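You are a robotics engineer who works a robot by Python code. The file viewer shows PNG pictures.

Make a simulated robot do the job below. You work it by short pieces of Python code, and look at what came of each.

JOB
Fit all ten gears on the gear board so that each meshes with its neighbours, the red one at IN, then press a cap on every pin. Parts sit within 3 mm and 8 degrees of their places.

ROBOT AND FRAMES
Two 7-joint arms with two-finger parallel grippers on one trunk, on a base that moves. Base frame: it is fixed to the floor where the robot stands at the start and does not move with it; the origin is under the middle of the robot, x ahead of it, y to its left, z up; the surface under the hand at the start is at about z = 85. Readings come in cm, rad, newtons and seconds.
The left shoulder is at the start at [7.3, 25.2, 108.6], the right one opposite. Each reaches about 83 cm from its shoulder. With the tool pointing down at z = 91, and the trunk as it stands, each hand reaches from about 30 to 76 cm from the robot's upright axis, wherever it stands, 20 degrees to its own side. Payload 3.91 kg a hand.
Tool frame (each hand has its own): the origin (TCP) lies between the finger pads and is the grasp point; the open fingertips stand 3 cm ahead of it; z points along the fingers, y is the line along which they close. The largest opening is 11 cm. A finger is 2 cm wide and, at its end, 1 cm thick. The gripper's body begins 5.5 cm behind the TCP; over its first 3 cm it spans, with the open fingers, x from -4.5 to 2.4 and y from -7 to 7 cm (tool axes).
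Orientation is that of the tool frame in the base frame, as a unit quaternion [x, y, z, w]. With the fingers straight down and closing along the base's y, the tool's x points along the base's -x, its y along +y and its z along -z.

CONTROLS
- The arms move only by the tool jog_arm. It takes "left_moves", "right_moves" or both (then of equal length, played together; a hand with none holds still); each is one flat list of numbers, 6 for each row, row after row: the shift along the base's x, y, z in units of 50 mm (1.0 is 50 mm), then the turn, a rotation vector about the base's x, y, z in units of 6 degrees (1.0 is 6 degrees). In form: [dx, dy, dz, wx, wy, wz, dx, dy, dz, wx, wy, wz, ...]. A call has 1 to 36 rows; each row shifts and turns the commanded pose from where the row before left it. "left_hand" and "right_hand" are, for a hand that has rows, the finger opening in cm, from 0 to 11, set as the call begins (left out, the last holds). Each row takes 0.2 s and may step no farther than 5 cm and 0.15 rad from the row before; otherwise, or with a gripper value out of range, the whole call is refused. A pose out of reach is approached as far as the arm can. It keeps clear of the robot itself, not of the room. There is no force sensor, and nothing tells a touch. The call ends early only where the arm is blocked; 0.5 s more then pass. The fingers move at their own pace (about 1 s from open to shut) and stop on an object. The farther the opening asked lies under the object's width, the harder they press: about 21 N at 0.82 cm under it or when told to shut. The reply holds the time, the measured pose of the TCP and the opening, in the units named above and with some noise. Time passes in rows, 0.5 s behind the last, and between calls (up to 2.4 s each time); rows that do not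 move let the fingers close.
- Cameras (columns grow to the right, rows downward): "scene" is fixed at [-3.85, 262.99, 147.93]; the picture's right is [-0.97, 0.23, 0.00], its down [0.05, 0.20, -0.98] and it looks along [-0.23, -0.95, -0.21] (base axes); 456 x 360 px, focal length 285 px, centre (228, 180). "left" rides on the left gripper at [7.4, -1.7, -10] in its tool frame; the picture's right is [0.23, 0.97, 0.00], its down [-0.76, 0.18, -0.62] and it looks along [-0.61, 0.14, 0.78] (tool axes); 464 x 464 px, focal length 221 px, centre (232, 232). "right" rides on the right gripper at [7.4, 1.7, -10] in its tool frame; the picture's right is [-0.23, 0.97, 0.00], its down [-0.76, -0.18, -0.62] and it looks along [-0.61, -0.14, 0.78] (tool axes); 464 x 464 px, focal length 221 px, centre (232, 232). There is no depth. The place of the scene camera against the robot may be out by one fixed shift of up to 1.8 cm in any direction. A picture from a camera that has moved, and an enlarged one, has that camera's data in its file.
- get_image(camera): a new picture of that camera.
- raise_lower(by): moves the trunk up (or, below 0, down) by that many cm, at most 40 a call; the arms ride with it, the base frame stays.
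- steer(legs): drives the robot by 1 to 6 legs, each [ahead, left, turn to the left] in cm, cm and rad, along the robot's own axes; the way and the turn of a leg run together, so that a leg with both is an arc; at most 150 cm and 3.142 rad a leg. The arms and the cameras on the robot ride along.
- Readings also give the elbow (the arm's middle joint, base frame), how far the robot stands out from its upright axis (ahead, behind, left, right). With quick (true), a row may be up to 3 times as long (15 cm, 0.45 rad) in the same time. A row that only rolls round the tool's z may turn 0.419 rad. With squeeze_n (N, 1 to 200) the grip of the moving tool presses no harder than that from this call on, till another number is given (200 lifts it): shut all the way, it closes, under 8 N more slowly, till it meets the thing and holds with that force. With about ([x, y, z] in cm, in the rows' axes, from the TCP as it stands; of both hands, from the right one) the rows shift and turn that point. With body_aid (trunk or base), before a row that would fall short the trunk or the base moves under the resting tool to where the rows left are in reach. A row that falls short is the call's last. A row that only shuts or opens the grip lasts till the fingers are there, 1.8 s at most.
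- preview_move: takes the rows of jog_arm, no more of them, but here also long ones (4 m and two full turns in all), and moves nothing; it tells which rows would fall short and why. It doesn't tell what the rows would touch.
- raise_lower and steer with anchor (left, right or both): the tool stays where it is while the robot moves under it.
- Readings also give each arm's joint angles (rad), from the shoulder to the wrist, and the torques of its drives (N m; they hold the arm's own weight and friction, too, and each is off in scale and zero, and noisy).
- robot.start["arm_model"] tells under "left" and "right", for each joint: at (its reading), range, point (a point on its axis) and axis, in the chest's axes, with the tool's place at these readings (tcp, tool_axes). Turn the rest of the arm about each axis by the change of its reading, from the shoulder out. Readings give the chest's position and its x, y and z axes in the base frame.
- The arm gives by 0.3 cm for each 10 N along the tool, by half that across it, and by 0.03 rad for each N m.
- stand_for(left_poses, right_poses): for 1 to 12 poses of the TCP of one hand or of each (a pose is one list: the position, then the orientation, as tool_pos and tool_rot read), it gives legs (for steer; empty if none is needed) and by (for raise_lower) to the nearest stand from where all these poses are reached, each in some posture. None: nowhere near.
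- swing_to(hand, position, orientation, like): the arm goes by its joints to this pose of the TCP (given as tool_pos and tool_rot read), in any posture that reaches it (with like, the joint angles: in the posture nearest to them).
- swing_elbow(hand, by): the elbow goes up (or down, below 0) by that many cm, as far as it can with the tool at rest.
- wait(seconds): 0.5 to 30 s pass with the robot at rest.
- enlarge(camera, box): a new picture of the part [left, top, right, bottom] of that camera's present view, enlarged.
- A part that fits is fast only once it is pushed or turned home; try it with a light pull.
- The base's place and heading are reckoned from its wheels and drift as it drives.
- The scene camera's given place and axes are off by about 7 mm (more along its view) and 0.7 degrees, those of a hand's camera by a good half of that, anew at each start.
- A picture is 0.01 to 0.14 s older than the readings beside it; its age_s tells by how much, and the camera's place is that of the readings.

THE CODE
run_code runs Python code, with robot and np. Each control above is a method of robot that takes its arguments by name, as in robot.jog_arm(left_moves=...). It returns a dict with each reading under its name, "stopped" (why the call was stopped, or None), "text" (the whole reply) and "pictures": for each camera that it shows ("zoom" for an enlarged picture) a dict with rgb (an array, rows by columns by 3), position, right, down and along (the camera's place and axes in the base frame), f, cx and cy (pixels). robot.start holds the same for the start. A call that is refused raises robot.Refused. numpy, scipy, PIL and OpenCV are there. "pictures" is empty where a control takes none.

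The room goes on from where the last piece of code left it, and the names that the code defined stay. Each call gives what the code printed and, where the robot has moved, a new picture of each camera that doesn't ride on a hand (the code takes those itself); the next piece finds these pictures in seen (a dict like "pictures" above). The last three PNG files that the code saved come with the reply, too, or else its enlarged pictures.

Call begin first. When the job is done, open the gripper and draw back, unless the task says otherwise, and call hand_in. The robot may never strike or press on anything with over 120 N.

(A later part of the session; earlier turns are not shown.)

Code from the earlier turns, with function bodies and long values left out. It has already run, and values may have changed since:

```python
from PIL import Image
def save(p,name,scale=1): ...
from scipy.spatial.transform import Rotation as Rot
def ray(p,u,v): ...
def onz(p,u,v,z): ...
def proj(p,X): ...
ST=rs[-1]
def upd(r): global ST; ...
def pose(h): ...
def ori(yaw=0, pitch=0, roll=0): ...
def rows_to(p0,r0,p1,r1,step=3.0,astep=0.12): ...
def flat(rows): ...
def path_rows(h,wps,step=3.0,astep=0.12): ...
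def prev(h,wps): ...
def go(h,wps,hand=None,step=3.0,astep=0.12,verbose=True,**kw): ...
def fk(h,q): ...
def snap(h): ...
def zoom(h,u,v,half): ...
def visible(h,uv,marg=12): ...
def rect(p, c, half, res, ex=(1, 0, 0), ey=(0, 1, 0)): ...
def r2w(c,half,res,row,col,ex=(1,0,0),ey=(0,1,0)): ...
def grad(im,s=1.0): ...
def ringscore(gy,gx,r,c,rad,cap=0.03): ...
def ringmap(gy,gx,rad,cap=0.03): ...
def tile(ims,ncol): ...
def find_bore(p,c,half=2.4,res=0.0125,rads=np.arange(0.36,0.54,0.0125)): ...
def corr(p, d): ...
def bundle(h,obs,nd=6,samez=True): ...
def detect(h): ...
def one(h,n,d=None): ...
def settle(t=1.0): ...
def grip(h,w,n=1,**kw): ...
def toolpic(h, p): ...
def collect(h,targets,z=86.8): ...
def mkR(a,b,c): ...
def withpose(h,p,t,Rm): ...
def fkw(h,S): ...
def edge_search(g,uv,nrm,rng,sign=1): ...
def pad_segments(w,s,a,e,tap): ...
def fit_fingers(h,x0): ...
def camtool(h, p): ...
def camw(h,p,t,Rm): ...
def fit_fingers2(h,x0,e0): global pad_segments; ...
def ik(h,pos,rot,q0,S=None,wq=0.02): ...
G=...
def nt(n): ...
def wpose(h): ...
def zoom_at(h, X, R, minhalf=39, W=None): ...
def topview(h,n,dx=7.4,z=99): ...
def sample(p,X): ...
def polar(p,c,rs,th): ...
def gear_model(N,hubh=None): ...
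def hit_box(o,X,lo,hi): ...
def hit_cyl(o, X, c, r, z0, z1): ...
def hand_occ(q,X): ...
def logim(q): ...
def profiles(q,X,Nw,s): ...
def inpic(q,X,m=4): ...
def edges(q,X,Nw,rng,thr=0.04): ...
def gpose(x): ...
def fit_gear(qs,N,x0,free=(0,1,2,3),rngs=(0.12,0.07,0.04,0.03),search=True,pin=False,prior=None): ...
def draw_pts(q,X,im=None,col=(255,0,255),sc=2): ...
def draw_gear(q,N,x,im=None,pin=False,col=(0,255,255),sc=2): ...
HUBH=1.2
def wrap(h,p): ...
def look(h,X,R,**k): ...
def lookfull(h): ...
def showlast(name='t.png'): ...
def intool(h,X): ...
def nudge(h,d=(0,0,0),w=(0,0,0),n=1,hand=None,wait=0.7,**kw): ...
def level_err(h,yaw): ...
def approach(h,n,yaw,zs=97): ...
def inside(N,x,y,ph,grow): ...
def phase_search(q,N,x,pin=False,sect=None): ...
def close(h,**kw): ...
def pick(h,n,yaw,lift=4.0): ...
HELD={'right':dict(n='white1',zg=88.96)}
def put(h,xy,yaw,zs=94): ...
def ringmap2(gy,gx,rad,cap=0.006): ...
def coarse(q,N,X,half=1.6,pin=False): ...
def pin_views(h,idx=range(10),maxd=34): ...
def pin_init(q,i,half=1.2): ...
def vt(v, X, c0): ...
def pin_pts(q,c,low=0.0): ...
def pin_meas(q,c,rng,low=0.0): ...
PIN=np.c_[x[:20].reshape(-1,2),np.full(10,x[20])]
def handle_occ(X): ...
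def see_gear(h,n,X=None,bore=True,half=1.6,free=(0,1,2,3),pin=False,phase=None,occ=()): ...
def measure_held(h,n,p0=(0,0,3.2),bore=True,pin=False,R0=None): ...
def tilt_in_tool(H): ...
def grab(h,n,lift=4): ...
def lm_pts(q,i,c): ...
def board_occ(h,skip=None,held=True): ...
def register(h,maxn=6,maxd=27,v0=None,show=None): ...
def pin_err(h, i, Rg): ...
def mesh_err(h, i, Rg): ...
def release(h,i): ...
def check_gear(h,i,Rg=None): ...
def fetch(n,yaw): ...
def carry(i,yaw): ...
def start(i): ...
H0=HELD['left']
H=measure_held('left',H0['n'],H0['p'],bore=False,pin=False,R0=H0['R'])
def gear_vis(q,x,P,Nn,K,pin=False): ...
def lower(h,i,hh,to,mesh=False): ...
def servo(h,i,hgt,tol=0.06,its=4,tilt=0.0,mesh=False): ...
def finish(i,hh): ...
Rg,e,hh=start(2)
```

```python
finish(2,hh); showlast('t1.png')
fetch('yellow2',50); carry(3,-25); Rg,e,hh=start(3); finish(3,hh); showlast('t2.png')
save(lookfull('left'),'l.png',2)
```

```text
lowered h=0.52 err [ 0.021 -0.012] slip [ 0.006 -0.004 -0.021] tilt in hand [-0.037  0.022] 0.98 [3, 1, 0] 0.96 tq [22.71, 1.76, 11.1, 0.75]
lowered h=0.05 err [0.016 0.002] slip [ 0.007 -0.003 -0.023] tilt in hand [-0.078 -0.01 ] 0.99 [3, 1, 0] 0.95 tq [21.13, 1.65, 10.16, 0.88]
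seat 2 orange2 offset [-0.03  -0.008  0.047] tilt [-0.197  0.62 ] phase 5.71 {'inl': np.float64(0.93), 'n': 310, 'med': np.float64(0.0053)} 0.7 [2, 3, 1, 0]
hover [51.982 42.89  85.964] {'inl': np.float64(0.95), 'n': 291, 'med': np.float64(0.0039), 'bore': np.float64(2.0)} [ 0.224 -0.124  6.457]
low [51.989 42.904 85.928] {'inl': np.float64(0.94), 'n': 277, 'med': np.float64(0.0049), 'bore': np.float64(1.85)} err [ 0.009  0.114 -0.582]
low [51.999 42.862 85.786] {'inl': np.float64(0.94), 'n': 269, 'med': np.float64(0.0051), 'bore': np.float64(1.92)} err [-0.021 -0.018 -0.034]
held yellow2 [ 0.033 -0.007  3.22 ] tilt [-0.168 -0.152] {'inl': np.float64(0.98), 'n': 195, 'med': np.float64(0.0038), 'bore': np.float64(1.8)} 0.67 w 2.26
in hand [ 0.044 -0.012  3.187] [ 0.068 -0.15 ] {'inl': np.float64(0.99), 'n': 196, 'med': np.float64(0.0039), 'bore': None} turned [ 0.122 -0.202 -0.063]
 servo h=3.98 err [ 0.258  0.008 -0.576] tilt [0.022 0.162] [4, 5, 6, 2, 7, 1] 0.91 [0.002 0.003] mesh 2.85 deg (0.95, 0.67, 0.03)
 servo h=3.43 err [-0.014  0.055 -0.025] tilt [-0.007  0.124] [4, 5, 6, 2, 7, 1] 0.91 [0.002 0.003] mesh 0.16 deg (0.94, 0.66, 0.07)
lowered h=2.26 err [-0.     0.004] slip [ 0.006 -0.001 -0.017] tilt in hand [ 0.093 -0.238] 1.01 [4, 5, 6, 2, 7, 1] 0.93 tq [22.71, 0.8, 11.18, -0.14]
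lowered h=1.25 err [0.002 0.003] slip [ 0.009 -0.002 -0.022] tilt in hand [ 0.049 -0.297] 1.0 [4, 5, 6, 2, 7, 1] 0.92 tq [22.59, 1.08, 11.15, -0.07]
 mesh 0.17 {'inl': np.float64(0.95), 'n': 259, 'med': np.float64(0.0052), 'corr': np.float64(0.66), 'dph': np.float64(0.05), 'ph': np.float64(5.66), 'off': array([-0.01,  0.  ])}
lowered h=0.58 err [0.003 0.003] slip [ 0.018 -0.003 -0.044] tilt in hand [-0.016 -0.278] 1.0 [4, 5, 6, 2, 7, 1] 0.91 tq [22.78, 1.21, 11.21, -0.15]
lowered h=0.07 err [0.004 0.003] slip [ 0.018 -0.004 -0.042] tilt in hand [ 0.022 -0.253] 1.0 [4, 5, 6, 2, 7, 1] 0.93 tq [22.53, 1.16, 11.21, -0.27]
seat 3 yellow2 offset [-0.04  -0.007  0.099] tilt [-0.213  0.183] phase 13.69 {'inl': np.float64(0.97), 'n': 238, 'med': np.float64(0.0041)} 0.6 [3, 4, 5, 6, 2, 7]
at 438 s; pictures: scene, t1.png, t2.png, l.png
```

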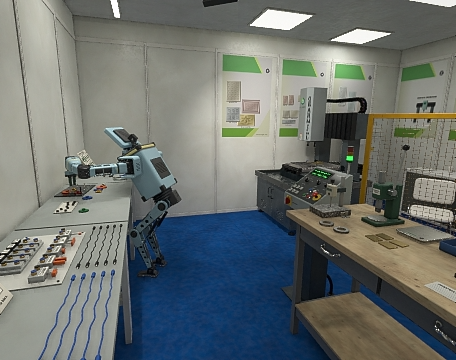

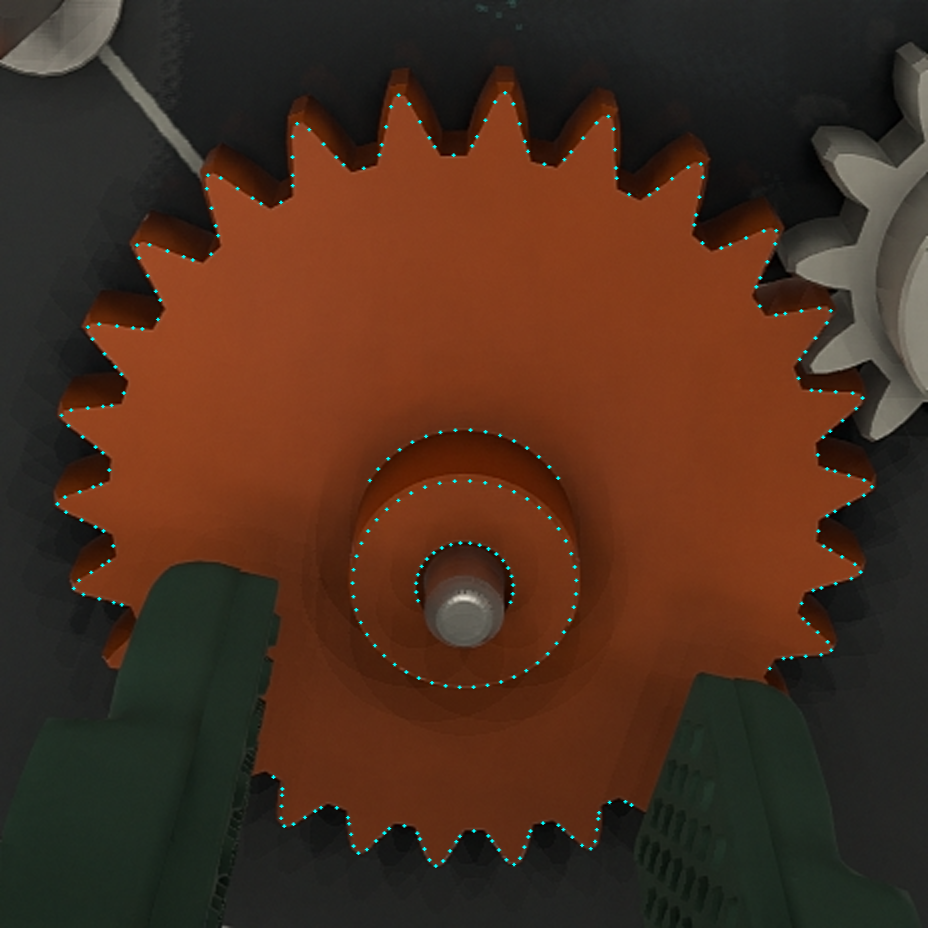

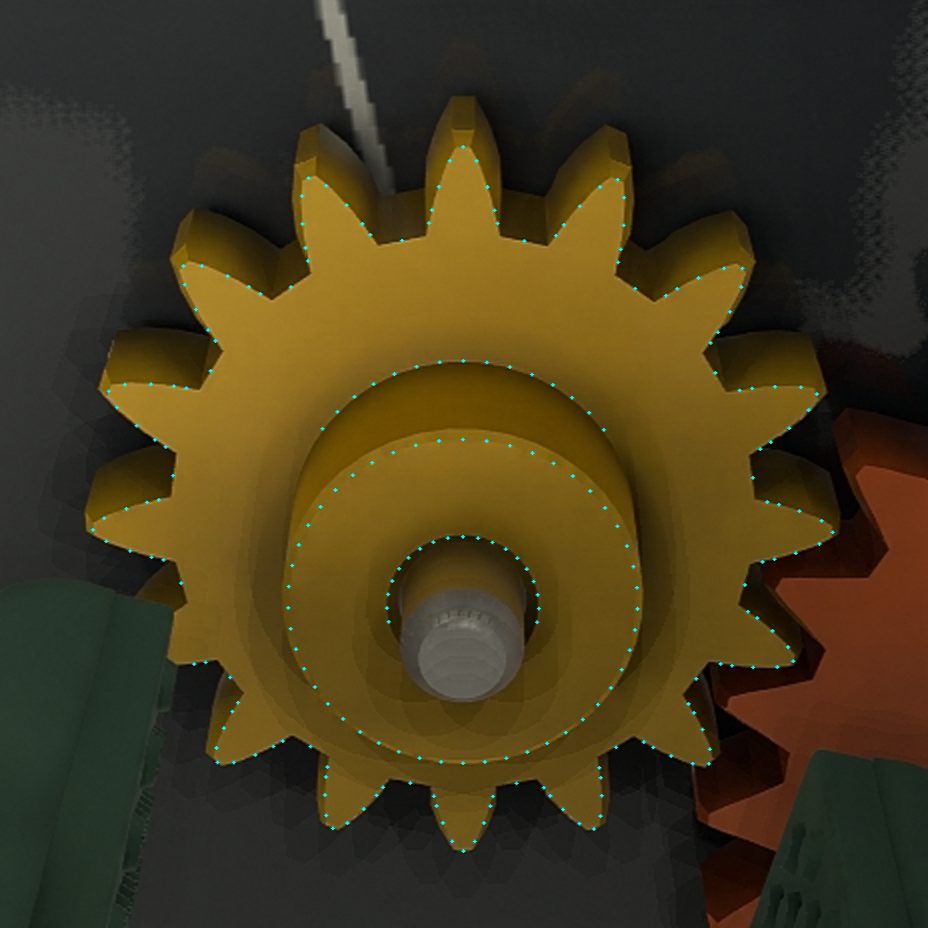

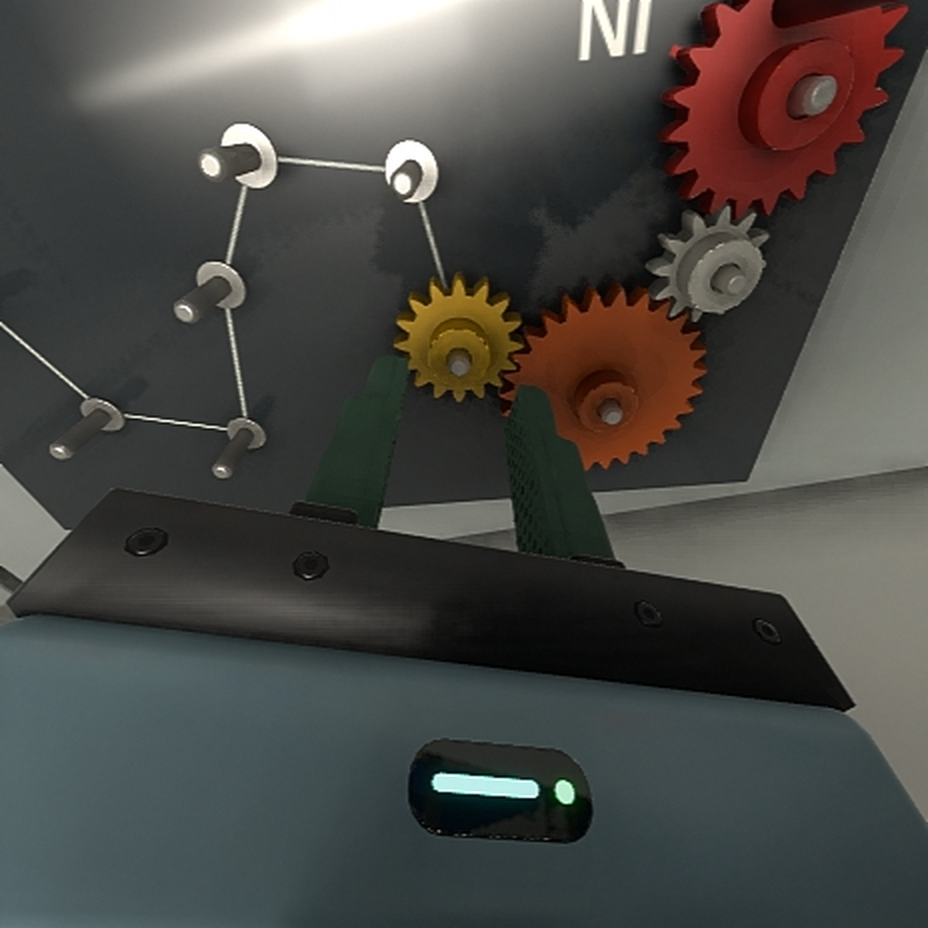

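```python
fetch('blue2',40); carry(4,95); Rg,e,hh=start(4); finish(4,hh); showlast('t1.png')
fetch('white1',0); carry(5,-15); Rg,e,hh=start(5); finish(5,hh); showlast('t2.png')
save(lookfull('left'),'l.png',2)
```

```text
hover [55.973 19.822 85.995] {'inl': np.float64(0.94), 'n': 343, 'med': np.float64(0.0049), 'bore': np.float64(2.15)} [0.15  0.062 6.564]
low [55.925 19.841 85.968] {'inl': np.float64(0.94), 'n': 302, 'med': np.float64(0.0053), 'bore': np.float64(2.05)} err [-0.015 -0.009 -0.472]
low [55.998 19.822 85.893] {'inl': np.float64(0.93), 'n': 299, 'med': np.float64(0.0048), 'bore': np.float64(2.01)} err [-0.012 -0.008 -0.087]
low [55.958 19.777 85.872] {'inl': np.float64(0.94), 'n': 297, 'med': np.float64(0.005), 'bore': np.float64(2.0)} err [ 0.088 -0.033  0.012]
held blue2 [-0.049 -0.009  3.194] tilt [-0.064 -0.342] {'inl': np.float64(0.96), 'n': 278, 'med': np.float64(0.0039), 'bore': np.float64(1.74)} 0.61 w 2.31
in hand [-0.047 -0.01   3.178] [-0.014 -0.39 ] {'inl': np.float64(0.97), 'n': 277, 'med': np.float64(0.0044), 'bore': None} turned [ 0.067 -0.018  0.026]
 servo h=3.80 err [-0.043 -0.044 -0.399] tilt [-0.041 -0.565] [5, 6, 3, 2] 0.92 [0.003 0.003] mesh 5.87 deg (0.98, 0.61, -0.16)
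 servo h=3.39 err [ 0.051 -0.069  0.015] tilt [0.106 0.142] [5, 6, 3, 2] 0.96 [0.003 0.003] mesh -0.27 deg (0.99, 0.62, -0.09)
 servo h=3.38 err [0.001 0.003 0.018] tilt [-0.1   -0.214] [5, 6, 3, 2] 0.93 [0.003 0.003] mesh 0.38 deg (0.98, 0.62, -0.18)
lowered h=2.31 err [-0.023  0.013] slip [-0.001  0.002 -0.003] tilt in hand [-0.009 -0.434] 0.99 [5, 6, 3, 2] 0.95 tq [20.7, 0.41, 11.13, -0.38]
lowered h=1.24 err [-0.039  0.04 ] slip [ 0.003 -0.    -0.009] tilt in hand [-0.023 -0.427] 0.98 [5, 6, 3, 2] 0.91 tq [20.73, 0.46, 11.21, -0.28]
 mesh 0.3 {'inl': np.float64(0.98), 'n': 210, 'med': np.float64(0.0049), 'corr': np.float64(0.58), 'dph': np.float64(-0.14), 'ph': np.float64(13.68), 'off': array([ 0.017, -0.004])}
lowered h=0.59 err [-0.039  0.041] slip [ 0.01  -0.001 -0.025] tilt in hand [-0.074 -0.374] 1.0 [5, 6, 3, 2] 0.93 tq [20.91, 0.57, 11.24, -0.06]
lowered h=0.07 err [-0.036  0.059] slip [ 0.011 -0.002 -0.028] tilt in hand [-0.088 -0.356] 1.0 [5, 6, 3, 2] 0.95 tq [19.96, 0.95, 10.8, -0.08]
seat 4 blue2 offset [ 0.04  -0.053  0.119] tilt [-0.11   0.164] phase 9.48 {'inl': np.float64(0.93), 'n': 279, 'med': np.float64(0.0056)} 0.63 [4, 5, 6, 3, 2]
hover [ 51.951 -26.62   85.939] {'inl': np.float64(0.91), 'n': 209, 'med': np.float64(0.0046), 'bore': np.float64(1.95)} [-0.075 -0.228  6.531]
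low [ 51.973 -26.805  86.017] {'inl': np.float64(0.97), 'n': 209, 'med': np.float64(0.0047), 'bore': np.float64(1.9)} err [ 0.073  0.035 -0.523]
low [ 52.106 -26.668  85.989] {'inl': np.float64(0.94), 'n': 208, 'med': np.float64(0.0051), 'bore': np.float64(1.77)} err [-0.024  0.052 -0.031]
held white1 [ 0.02  -0.001  3.289] tilt [-0.704 -0.44 ] {'inl': np.float64(0.97), 'n': 157, 'med': np.float64(0.0033), 'bore': np.float64(1.8)} 0.56 w 2.27
in hand [ 0.016 -0.003  3.29 ] [-0.625 -0.431] {'inl': np.float64(0.99), 'n': 156, 'med': np.float64(0.0037), 'bore': None} turned [-0.046 -0.064 -0.084]
 servo h=3.92 err [-0.185  0.029 -0.525] tilt [-0.415 -0.465] [4, 3, 9, 8, 0] 0.87 [0.004 0.006] mesh 2.38 deg (0.9, 0.65, 0.03)
 servo h=3.43 err [-0.026  0.046 -0.033] tilt [-0.564 -0.522] [4, 9, 8, 0] 0.77 [0.004 0.007] mesh 0.18 deg (0.62, 0.61, 0.27)
lowered h=2.13 err [0.06 0.  ] slip [ 0.014 -0.008 -0.042] tilt in hand [-0.328 -0.321] 0.99 [4, 9, 1, 0] 0.85 tq [21.94, 0.06, 11.09, -0.51]
lowered h=1.36 err [0.057 0.013] slip [ 0.012 -0.008 -0.039] tilt in hand [-0.297 -0.29 ] 0.97 [4, 9, 1, 0] 0.82 tq [21.96, 0.26, 11.1, -0.39]
 mesh 0.15 {'inl': np.float64(0.87), 'n': 240, 'med': np.float64(0.0106), 'corr': np.float64(0.66), 'dph': np.float64(0.07), 'ph': np.float64(9.4), 'off': array([ 0.002, -0.001])}
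lowered h=0.50 err [ 0.061 -0.007] slip [ 0.004 -0.006 -0.015] tilt in hand [-0.529 -0.276] 1.0 [4, 9, 1, 0] 0.76 tq [22.02, 0.27, 11.07, -0.22]
lowered h=-0.10 err [ 0.069 -0.065] slip [ 0.025 -0.009 -0.069] tilt in hand [-0.29  -0.407] 1.01 [4, 9, 1, 0] 0.76 tq [21.05, 0.68, 10.67, -0.15]
seat 5 white1 offset [-0.026 -0.014  0.186] tilt [0.169 0.218] phase 16.1 {'inl': np.float64(0.95), 'n': 170, 'med': np.float64(0.0055)} 0.45 [5, 6, 4, 9, 8, 0]
at 492 s; pictures: scene, t1.png, t2.png, l.png
```

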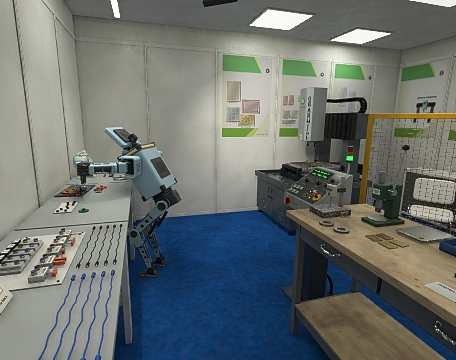

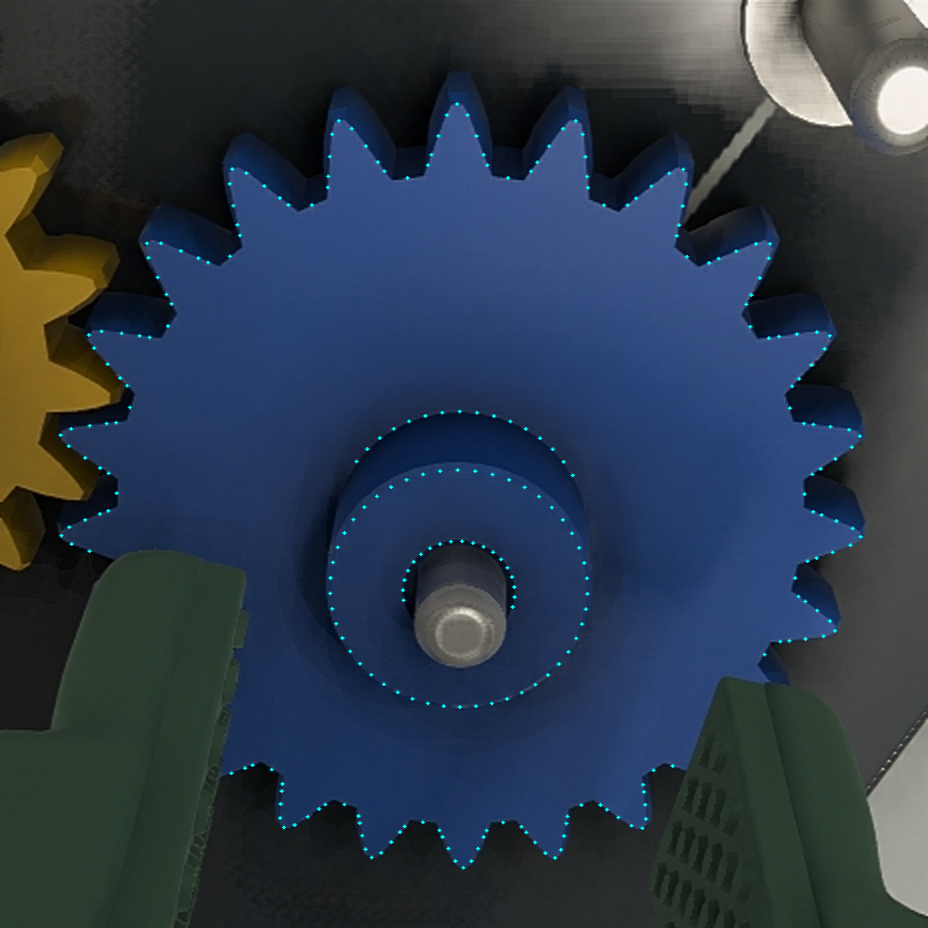

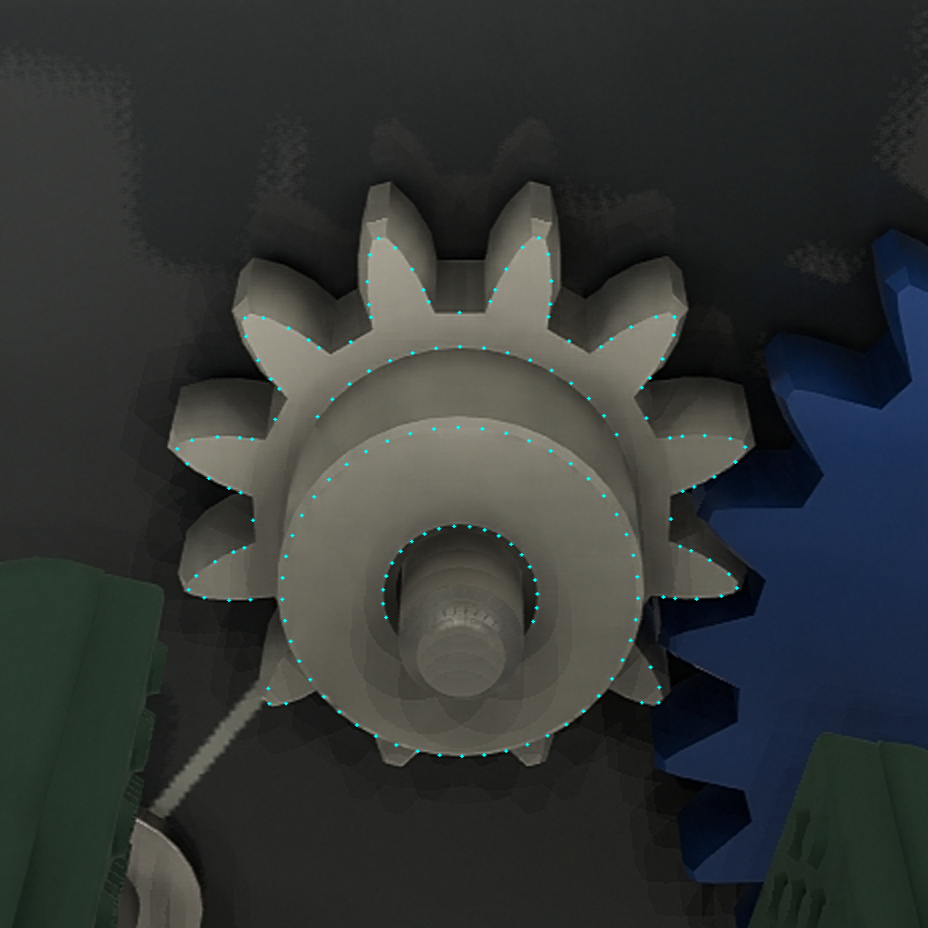

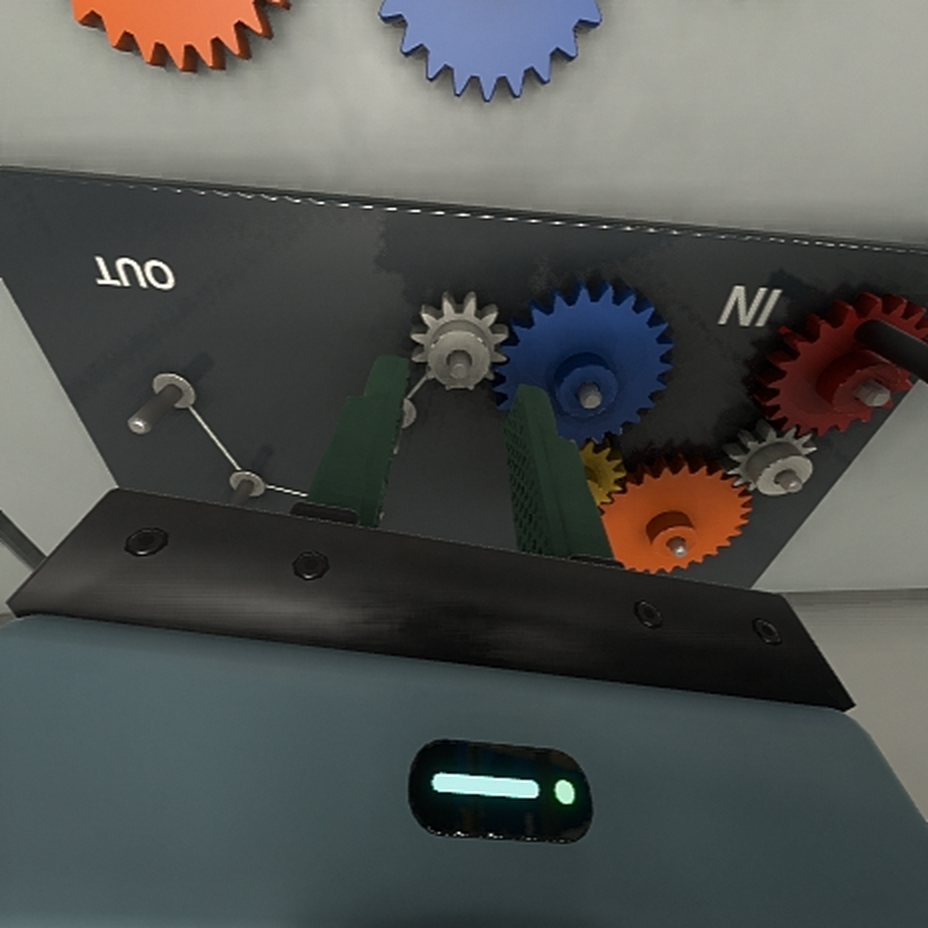

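```python
G['green']=np.array([50.55,54.65,86.0])
fetch('green',70); carry(6,25); Rg,e,hh=start(6); finish(6,hh); showlast('t1.png')
fetch('orange1',0); carry(7,10); Rg,e,hh=start(7); finish(7,hh); showlast('t2.png')
save(lookfull('left'),'l.png',2)
```

```text
hover [50.503 54.671 86.096] {'inl': np.float64(0.95), 'n': 321, 'med': np.float64(0.0043), 'bore': np.float64(2.2)} [-0.195  0.244  6.513]
low [50.597 54.787 85.917] {'inl': np.float64(0.95), 'n': 279, 'med': np.float64(0.0054), 'bore': np.float64(2.01)} err [ 0.057 -0.003 -0.473]
low [50.553 54.808 85.931] {'inl': np.float64(0.95), 'n': 273, 'med': np.float64(0.005), 'bore': np.float64(1.89)} err [-0.027 -0.042 -0.069]
held green [ 0.053 -0.013  3.244] tilt [-0.105 -0.055] {'inl': np.float64(0.98), 'n': 248, 'med': np.float64(0.0041), 'bore': np.float64(1.71)} 0.52 w 2.31
in hand [ 0.054 -0.014  3.24 ] [-0.044 -0.015] {'inl': np.float64(1.0), 'n': 248, 'med': np.float64(0.0031), 'bore': None} turned [ 0.029 -0.067  0.004]
 servo h=3.84 err [ 0.041  0.157 -0.441] tilt [0.208 0.39 ] [7, 5, 8, 9, 4] 0.95 [0.003 0.004] mesh 5.75 deg (0.93, 0.51, 1.01)
 servo h=3.33 err [-0.019 -0.052  0.069] tilt [0.139 0.15 ] [7, 5, 8, 9, 4] 0.95 [0.003 0.004] mesh 0.27 deg (0.94, 0.51, 1.22)
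lowered h=2.40 err [-0.001  0.033] slip [ 0.003  0.006 -0.006] tilt in hand [-0.018 -0.252] 0.98 [7, 5, 8, 9, 4] 0.94 tq [24.35, 0.79, 10.98, -0.86]
lowered h=1.17 err [0.    0.036] slip [ 0.004  0.004 -0.008] tilt in hand [-0.058 -0.239] 1.0 [7, 5, 8, 9, 4] 0.92 tq [24.65, 0.84, 11.36, -0.65]
 mesh 0.3 {'inl': np.float64(0.93), 'n': 148, 'med': np.float64(0.0054), 'corr': np.float64(0.48), 'dph': np.float64(1.11), 'ph': np.float64(16.37), 'off': array([-0.023, -0.012])}
lowered h=0.62 err [0.001 0.038] slip [ 0.009  0.003 -0.018] tilt in hand [-0.119 -0.176] 1.0 [7, 5, 8, 9, 4] 0.92 tq [24.57, 0.63, 11.3, -0.8]
lowered h=0.07 err [-0.     0.037] slip [ 0.009  0.003 -0.02 ] tilt in hand [-0.104 -0.161] 1.0 [7, 5, 8, 9, 4] 0.94 tq [23.3, 0.74, 10.42, -0.79]
seat 6 green offset [-0.005 -0.044  0.111] tilt [-0.067  0.114] phase 9.89 {'inl': np.float64(0.99), 'n': 260, 'med': np.float64(0.0034)} 0.66 [6, 7, 5, 8, 9, 4]
hover [ 51.863 -17.603  86.021] {'inl': np.float64(0.95), 'n': 369, 'med': np.float64(0.0063), 'bore': np.float64(1.68)} [-0.026 -0.29   6.599]
low [ 51.801 -17.705  85.889] {'inl': np.float64(0.94), 'n': 336, 'med': np.float64(0.0052), 'bore': np.float64(1.71)} err [-0.009 -0.005 -0.521]
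low [ 51.916 -17.59   85.999] {'inl': np.float64(0.96), 'n': 336, 'med': np.float64(0.005), 'bore': np.float64(1.69)} err [-0.014  0.    -0.021]
held orange1 [ 0.034 -0.009  3.215] tilt [-0.324 -0.3  ] {'inl': np.float64(0.95), 'n': 317, 'med': np.float64(0.0048), 'bore': np.float64(1.71)} 0.65 w 2.3
in hand [ 0.036 -0.01   3.214] [-0.535 -0.249] {'inl': np.float64(0.98), 'n': 316, 'med': np.float64(0.0038), 'bore': None} turned [-0.01   0.217  0.01 ]
 servo h=3.95 err [-0.192 -0.073 -0.546] tilt [ 0.181 -0.272] [8, 6, 3, 5, 4] 0.92 [0.003 0.003] mesh -1.39 deg (0.93, 0.7, 0.15)
 servo h=3.39 err [ 0.056 -0.012  0.005] tilt [ 0.168 -0.276] [8, 6, 9, 3, 5, 4] 0.94 [0.003 0.003] mesh 0.10 deg (0.97, 0.71, 0.16)
lowered h=2.33 err [ 0.06  -0.009] slip [ 0.001 -0.002 -0.001] tilt in hand [-0.492 -0.205] 0.97 [8, 6, 3, 5, 4, 2] 0.94 tq [27.95, 0.08, 10.25, 0.46]
lowered h=1.21 err [ 0.067 -0.   ] slip [ 0.    -0.004 -0.008] tilt in hand [-0.344 -0.19 ] 0.98 [8, 6, 3, 5, 4, 2] 0.93 tq [26.39, -0.2, 9.72, 1.15]
 mesh 0.13 {'inl': np.float64(0.97), 'n': 257, 'med': np.float64(0.0079), 'corr': np.float64(0.68), 'dph': np.float64(0.24), 'ph': np.float64(9.89), 'off': array([ 0.027, -0.008])}
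lowered h=0.61 err [0.064 0.002] slip [ 0.003 -0.004 -0.016] tilt in hand [-0.368 -0.201] 0.99 [8, 6, 3, 5, 4, 2] 0.86 tq [25.95, -0.16, 9.56, 1.29]
lowered h=0.08 err [0.067 0.   ] slip [ 0.003 -0.004 -0.016] tilt in hand [-0.36  -0.212] 1.0 [8, 6, 3, 5, 2] 0.92 tq [25.02, -0.03, 9.0, 1.34]
seat 7 orange1 offset [-0.06  -0.012  0.113] tilt [-0.107  0.019] phase 6.65 {'inl': np.float64(0.96), 'n': 309, 'med': np.float64(0.0052)} 0.68 [7, 8, 6, 9, 3, 5]
at 547 s; pictures: scene, t1.png, t2.png, l.png
```

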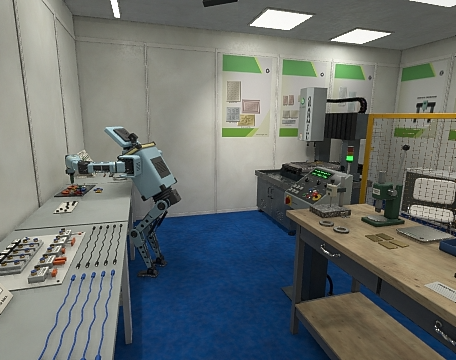

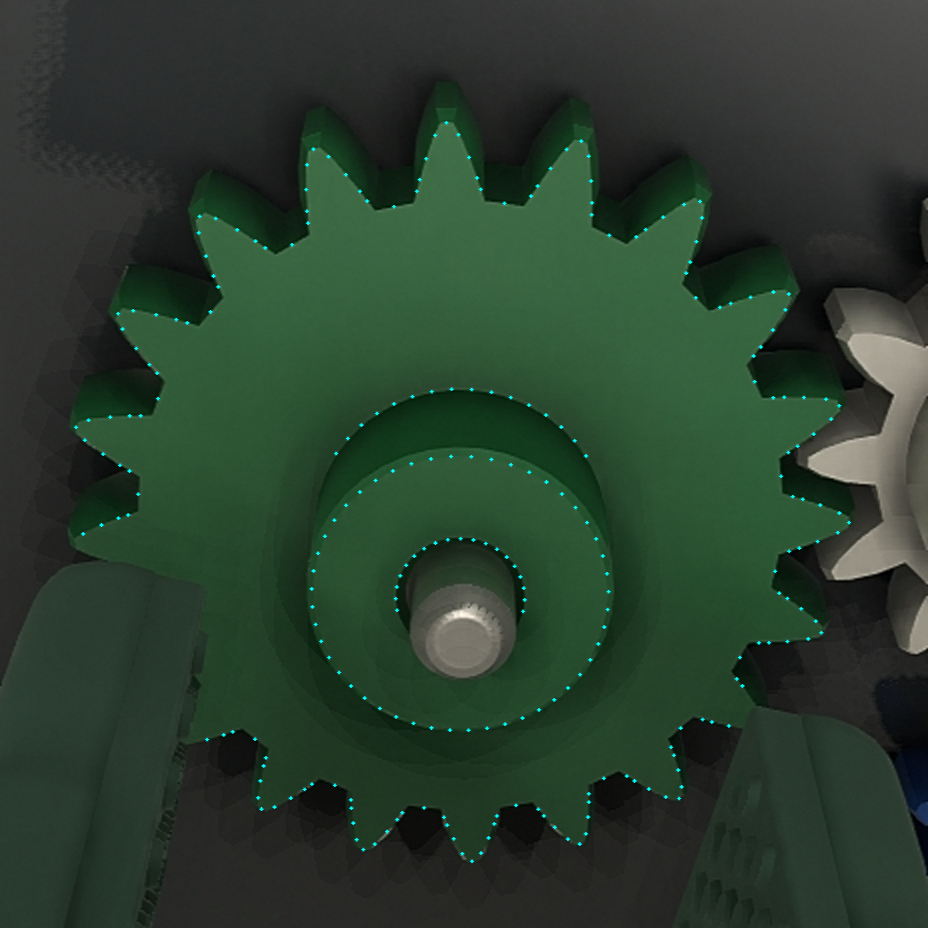

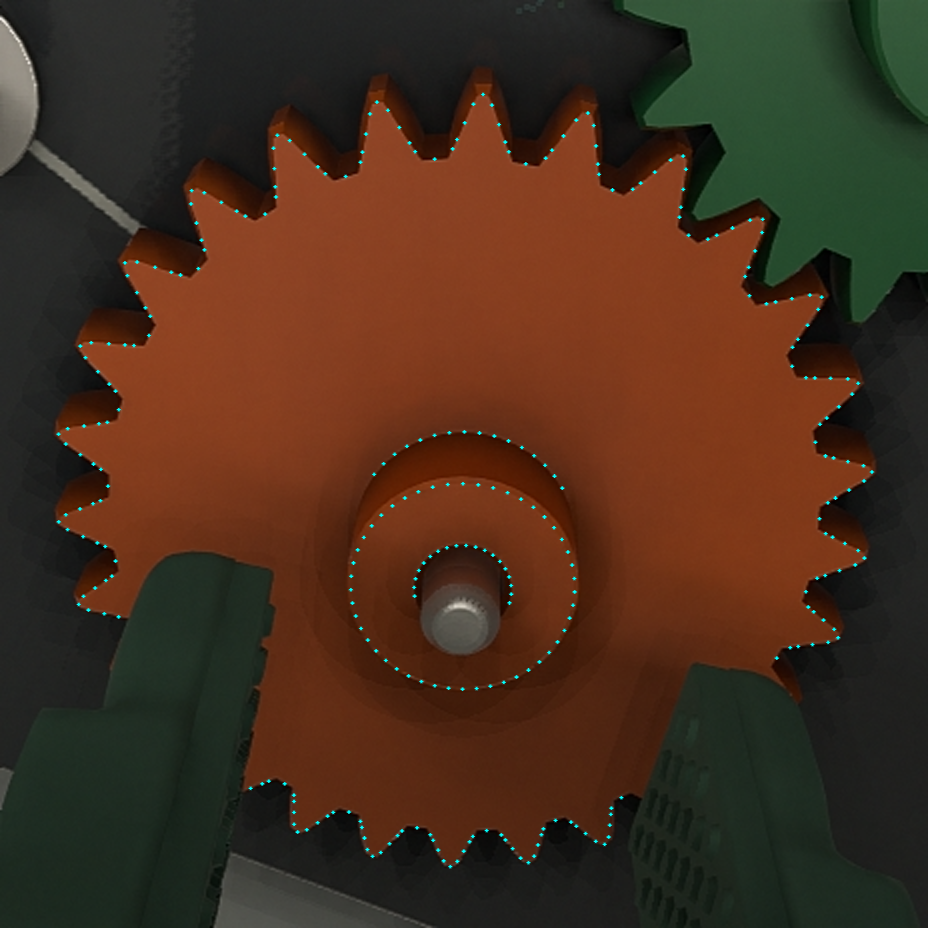

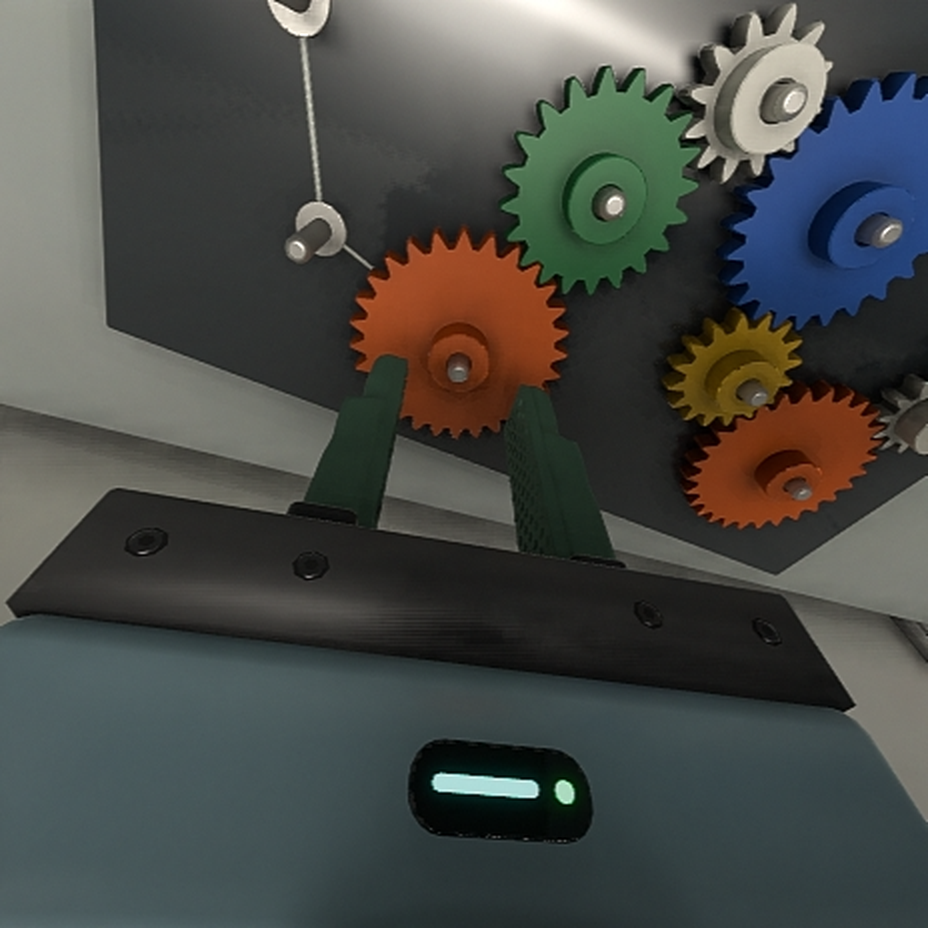

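```python
fetch('yellow1',20); carry(8,-25); Rg,e,hh=start(8); finish(8,hh); showlast('t1.png')
fetch('blue1',60); carry(9,140); Rg,e,hh=start(9); finish(9,hh); showlast('t2.png')
save(lookfull('left'),'l.png',2)
```

```text
hover [51.221 -0.416 86.027] {'inl': np.float64(0.97), 'n': 287, 'med': np.float64(0.005), 'bore': np.float64(1.92)} [ 0.028 -0.37   6.52 ]
low [51.133 -0.306 85.957] {'inl': np.float64(0.97), 'n': 275, 'med': np.float64(0.0052), 'bore': np.float64(1.67)} err [ 0.013  0.024 -0.483]
low [51.284 -0.258 85.95 ] {'inl': np.float64(0.97), 'n': 268, 'med': np.float64(0.0051), 'bore': np.float64(1.73)} err [ 0.014  0.022 -0.09 ]
low [51.264 -0.372 85.923] {'inl': np.float64(0.95), 'n': 266, 'med': np.float64(0.0056), 'bore': np.float64(1.73)} err [-0.006 -0.082  0.023]
held yellow1 [ 0.025 -0.01   3.19 ] tilt [ 0.136 -0.185] {'inl': np.float64(0.98), 'n': 199, 'med': np.float64(0.0037), 'bore': np.float64(1.7)} 0.64 w 2.29
in hand [ 0.018 -0.009  3.194] [ 0.31  -0.224] {'inl': np.float64(1.01), 'n': 200, 'med': np.float64(0.0034), 'bore': None} turned [ 0.081 -0.159  0.011]
 servo h=3.88 err [ 0.08  -0.084 -0.481] tilt [-0.254  0.088] [9, 7, 6] 0.8 [0.004 0.004] mesh 11.19 deg (0.84, 0.64, -0.06)
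 servo h=3.49 err [-0.025 -0.069 -0.093] tilt [0.205 0.214] [9, 7, 6, 5, 3] 0.9 [0.004 0.003] mesh 0.37 deg (0.87, 0.64, 0.04)
 servo h=3.48 err [-0.003  0.039 -0.079] tilt [0.172 0.186] [9, 7, 6, 5, 3] 0.9 [0.004 0.003] mesh -0.13 deg (0.88, 0.64, 0.04)
lowered h=2.38 err [ 0.014 -0.02 ] slip [ 0.003 -0.    -0.009] tilt in hand [ 0.26  -0.244] 0.99 [9, 7, 6, 5] 0.87 tq [27.98, 0.25, 9.58, 0.31]
lowered h=1.21 err [0.015 0.019] slip [ 0.     0.    -0.004] tilt in hand [ 0.267 -0.251] 1.0 [9, 7, 6, 5] 0.86 tq [28.23, 0.02, 9.68, 0.47]
 mesh -0.04 {'inl': np.float64(0.95), 'n': 261, 'med': np.float64(0.0078), 'corr': np.float64(0.64), 'dph': np.float64(0.04), 'ph': np.float64(6.67), 'off': array([-0.02 ,  0.003])}
lowered h=0.55 err [0.02  0.025] slip [ 0.009 -0.001 -0.023] tilt in hand [ 0.152 -0.286] 0.99 [9, 7, 6] 0.87 tq [28.48, 0.21, 9.7, 0.43]
lowered h=0.10 err [0.015 0.029] slip [ 0.01  -0.002 -0.023] tilt in hand [ 0.135 -0.254] 0.99 [9, 7, 6] 0.88 tq [25.92, -0.11, 8.52, 0.49]
seat 8 yellow1 offset [-0.035 -0.018  0.096] tilt [0.159 0.158] phase 17.32 {'inl': np.float64(0.97), 'n': 239, 'med': np.float64(0.0035)} 0.61 [8, 9, 7, 6, 5, 3]
hover [53.023 -8.055 85.922] {'inl': np.float64(0.94), 'n': 342, 'med': np.float64(0.0044), 'bore': np.float64(2.06)} [ 0.278 -0.158  6.467]
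low [52.966 -7.952 85.952] {'inl': np.float64(0.97), 'n': 297, 'med': np.float64(0.0047), 'bore': np.float64(1.7)} err [ 0.046  0.118 -0.488]
low [53.176 -8.142 85.949] {'inl': np.float64(0.96), 'n': 300, 'med': np.float64(0.005), 'bore': np.float64(1.67)} err [-0.004 -0.032  0.009]
held blue1 [ 0.048 -0.009  3.188] tilt [-0.389 -0.546] {'inl': np.float64(0.97), 'n': 277, 'med': np.float64(0.004), 'bore': np.float64(1.85)} 0.64 w 2.27
in hand [ 0.042 -0.007  3.193] [-0.249 -0.564] {'inl': np.float64(0.95), 'n': 278, 'med': np.float64(0.0049), 'bore': None} turned [ 0.131 -0.055 -0.008]
 servo h=4.22 err [-0.137  0.035 -0.824] tilt [ 0.946 -0.592] [8, 6, 7] 0.92 [0.005 0.012] mesh 3.75 deg (0.85, 0.67, 0.06)
 servo h=3.40 err [-0.019 -0.029  0.004] tilt [ 0.674 -0.153] [8, 6, 7] 0.91 [0.005 0.011] mesh 0.05 deg (0.84, 0.68, 0.08)
lowered h=2.31 err [-0.013  0.015] slip [ 0.004  0.    -0.013] tilt in hand [-0.256 -0.501] 0.98 [8, 6, 7] 0.9 tq [26.76, 0.1, 10.85, -1.02]
lowered h=1.27 err [-0.027  0.044] slip [ 0.001  0.    -0.008] tilt in hand [-0.219 -0.56 ] 0.97 [8, 6, 7] 0.91 tq [26.79, -0.07, 10.92, -0.82]
 mesh 0.08 {'inl': np.float64(0.8), 'n': 223, 'med': np.float64(0.0073), 'corr': np.float64(0.66), 'dph': np.float64(-0.04), 'ph': np.float64(17.18), 'off': array([ 0.004, -0.011])}
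lowered h=0.58 err [-0.012  0.039] slip [ 0.007 -0.002 -0.021] tilt in hand [-0.316 -0.485] 0.98 [8, 6, 7] 0.98 tq [26.01, -0.84, 10.72, 0.11]
lowered h=0.18 err [-0.002  0.037] slip [ 0.009 -0.002 -0.025] tilt in hand [-0.246 -0.526] 0.97 [8, 6, 7] 0.95 tq [23.9, -0.45, 9.19, -0.31]
seat 9 blue1 offset [ 0.033 -0.009  0.104] tilt [0.017 0.118] phase 8.81 {'inl': np.float64(0.97), 'n': 279, 'med': np.float64(0.0046)} 0.58 [9, 8, 6, 7]
at 603 s; pictures: scene, t1.png, t2.png, l.png
```

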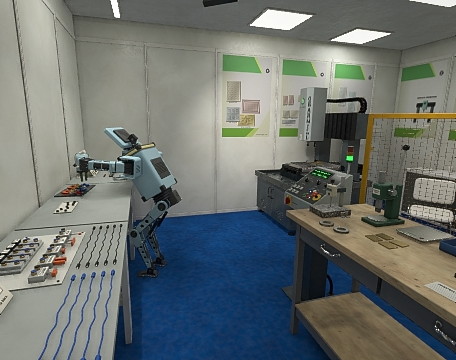

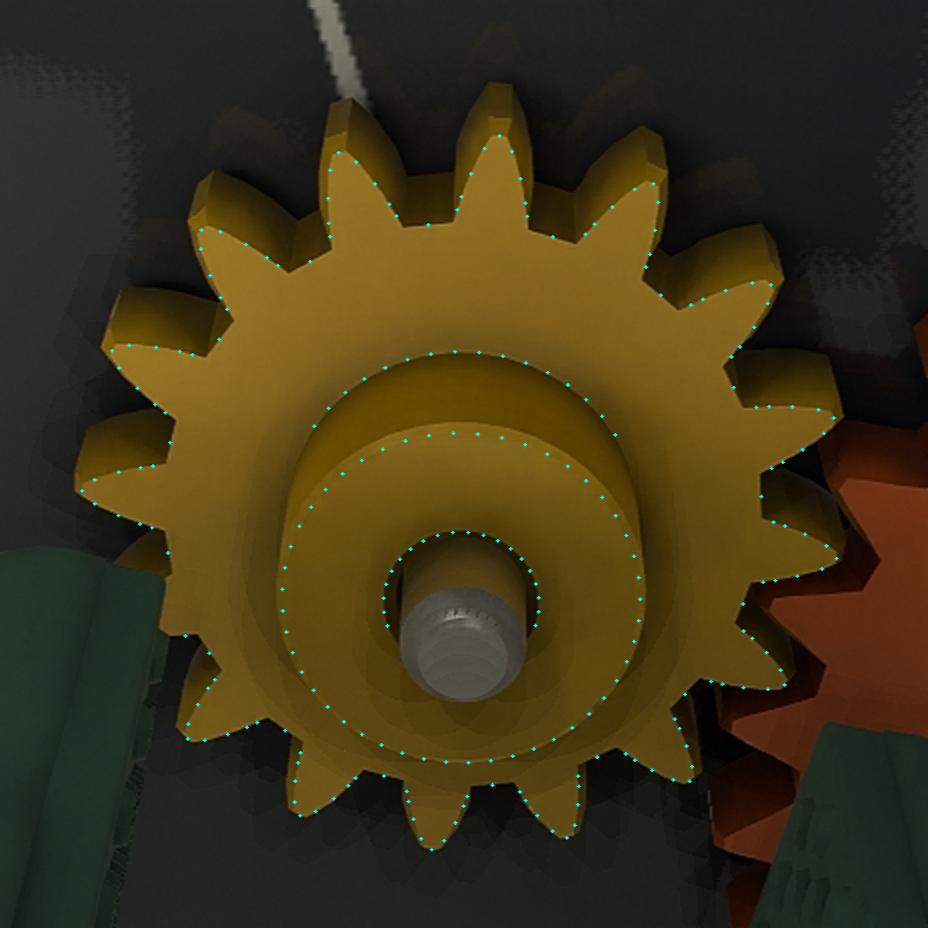

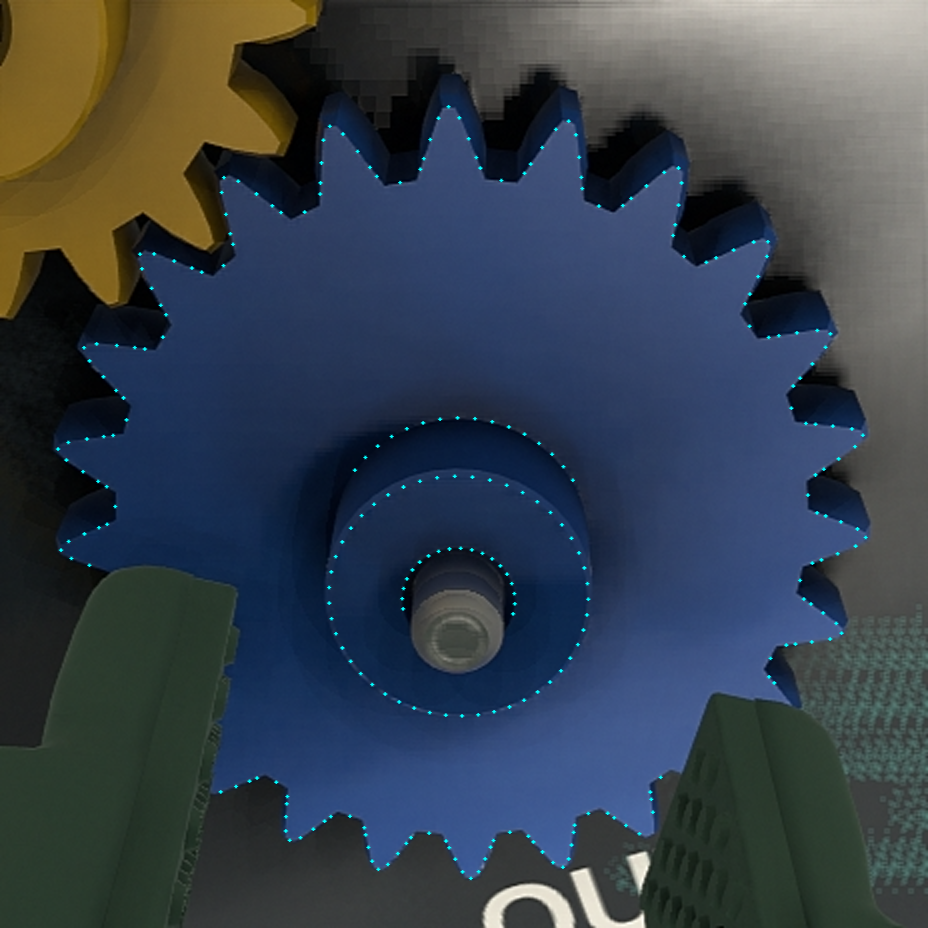

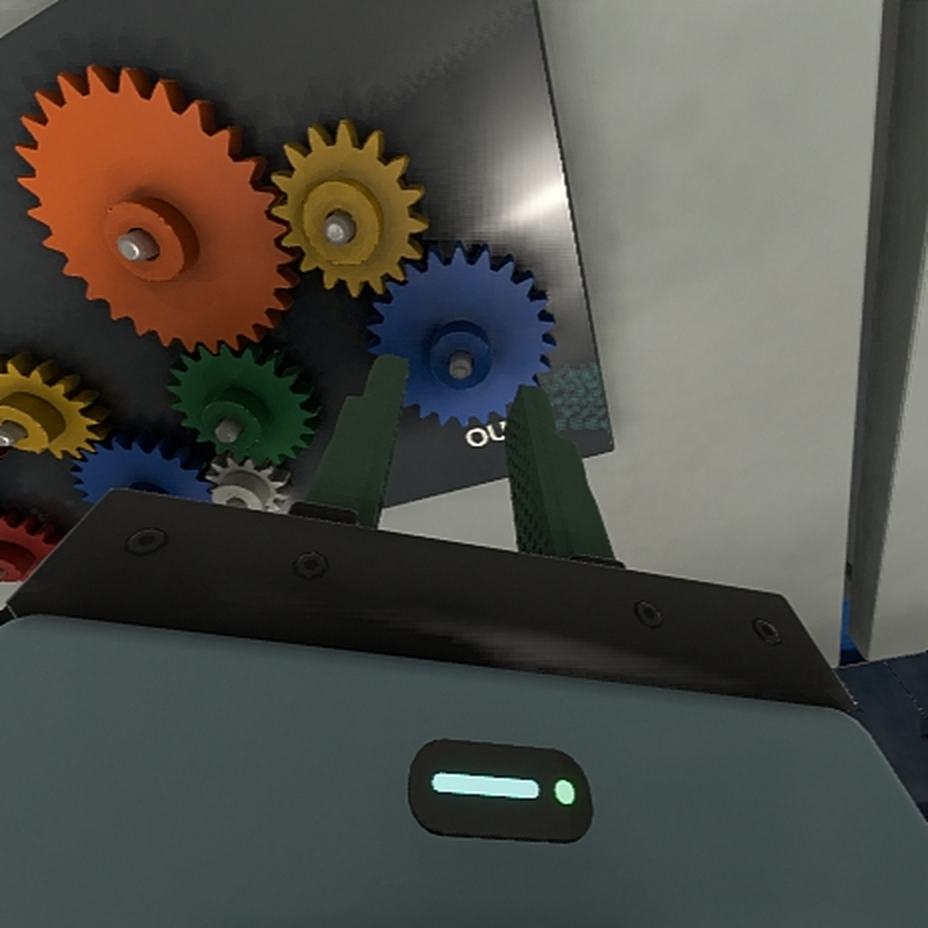

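```python
p,_=pose('left')
wps=[((p[0],p[1],100),None),((70,-6,104),ori(0))]; print(prev('left',wps)); go('left',wps,hand=11); settle()
q=look('left',(70,-7,88),19); Image.fromarray(rect(q,(70,-7,87.5),20,0.04)[200:800]).save('t1.png')
wps=[((66,20,102),ori(20)),((68,42,100),ori(20))]; print(prev('left',wps)); go('left',wps); settle()
qt=lookfull('left'); Image.fromarray(rect(qt,(64,42,86.2),15,0.03)).save('t2.png')
z=look('left',(66,38,86.2),2); save(z,'z.png',2)
```

```text
every row is in reach
left at [ 69.88  -5.82 104.17] err [-0.12  0.18  0.17] rot err [ 0.    -0.229  0.344] grip 11.0
every row is in reach
left at [ 67.99  42.01 100.  ] err [-0.01  0.01  0.  ] rot err [-0.398  0.279 -0.548] grip 11.0
at 613 s; pictures: scene, t1.png, t2.png, z.png
```

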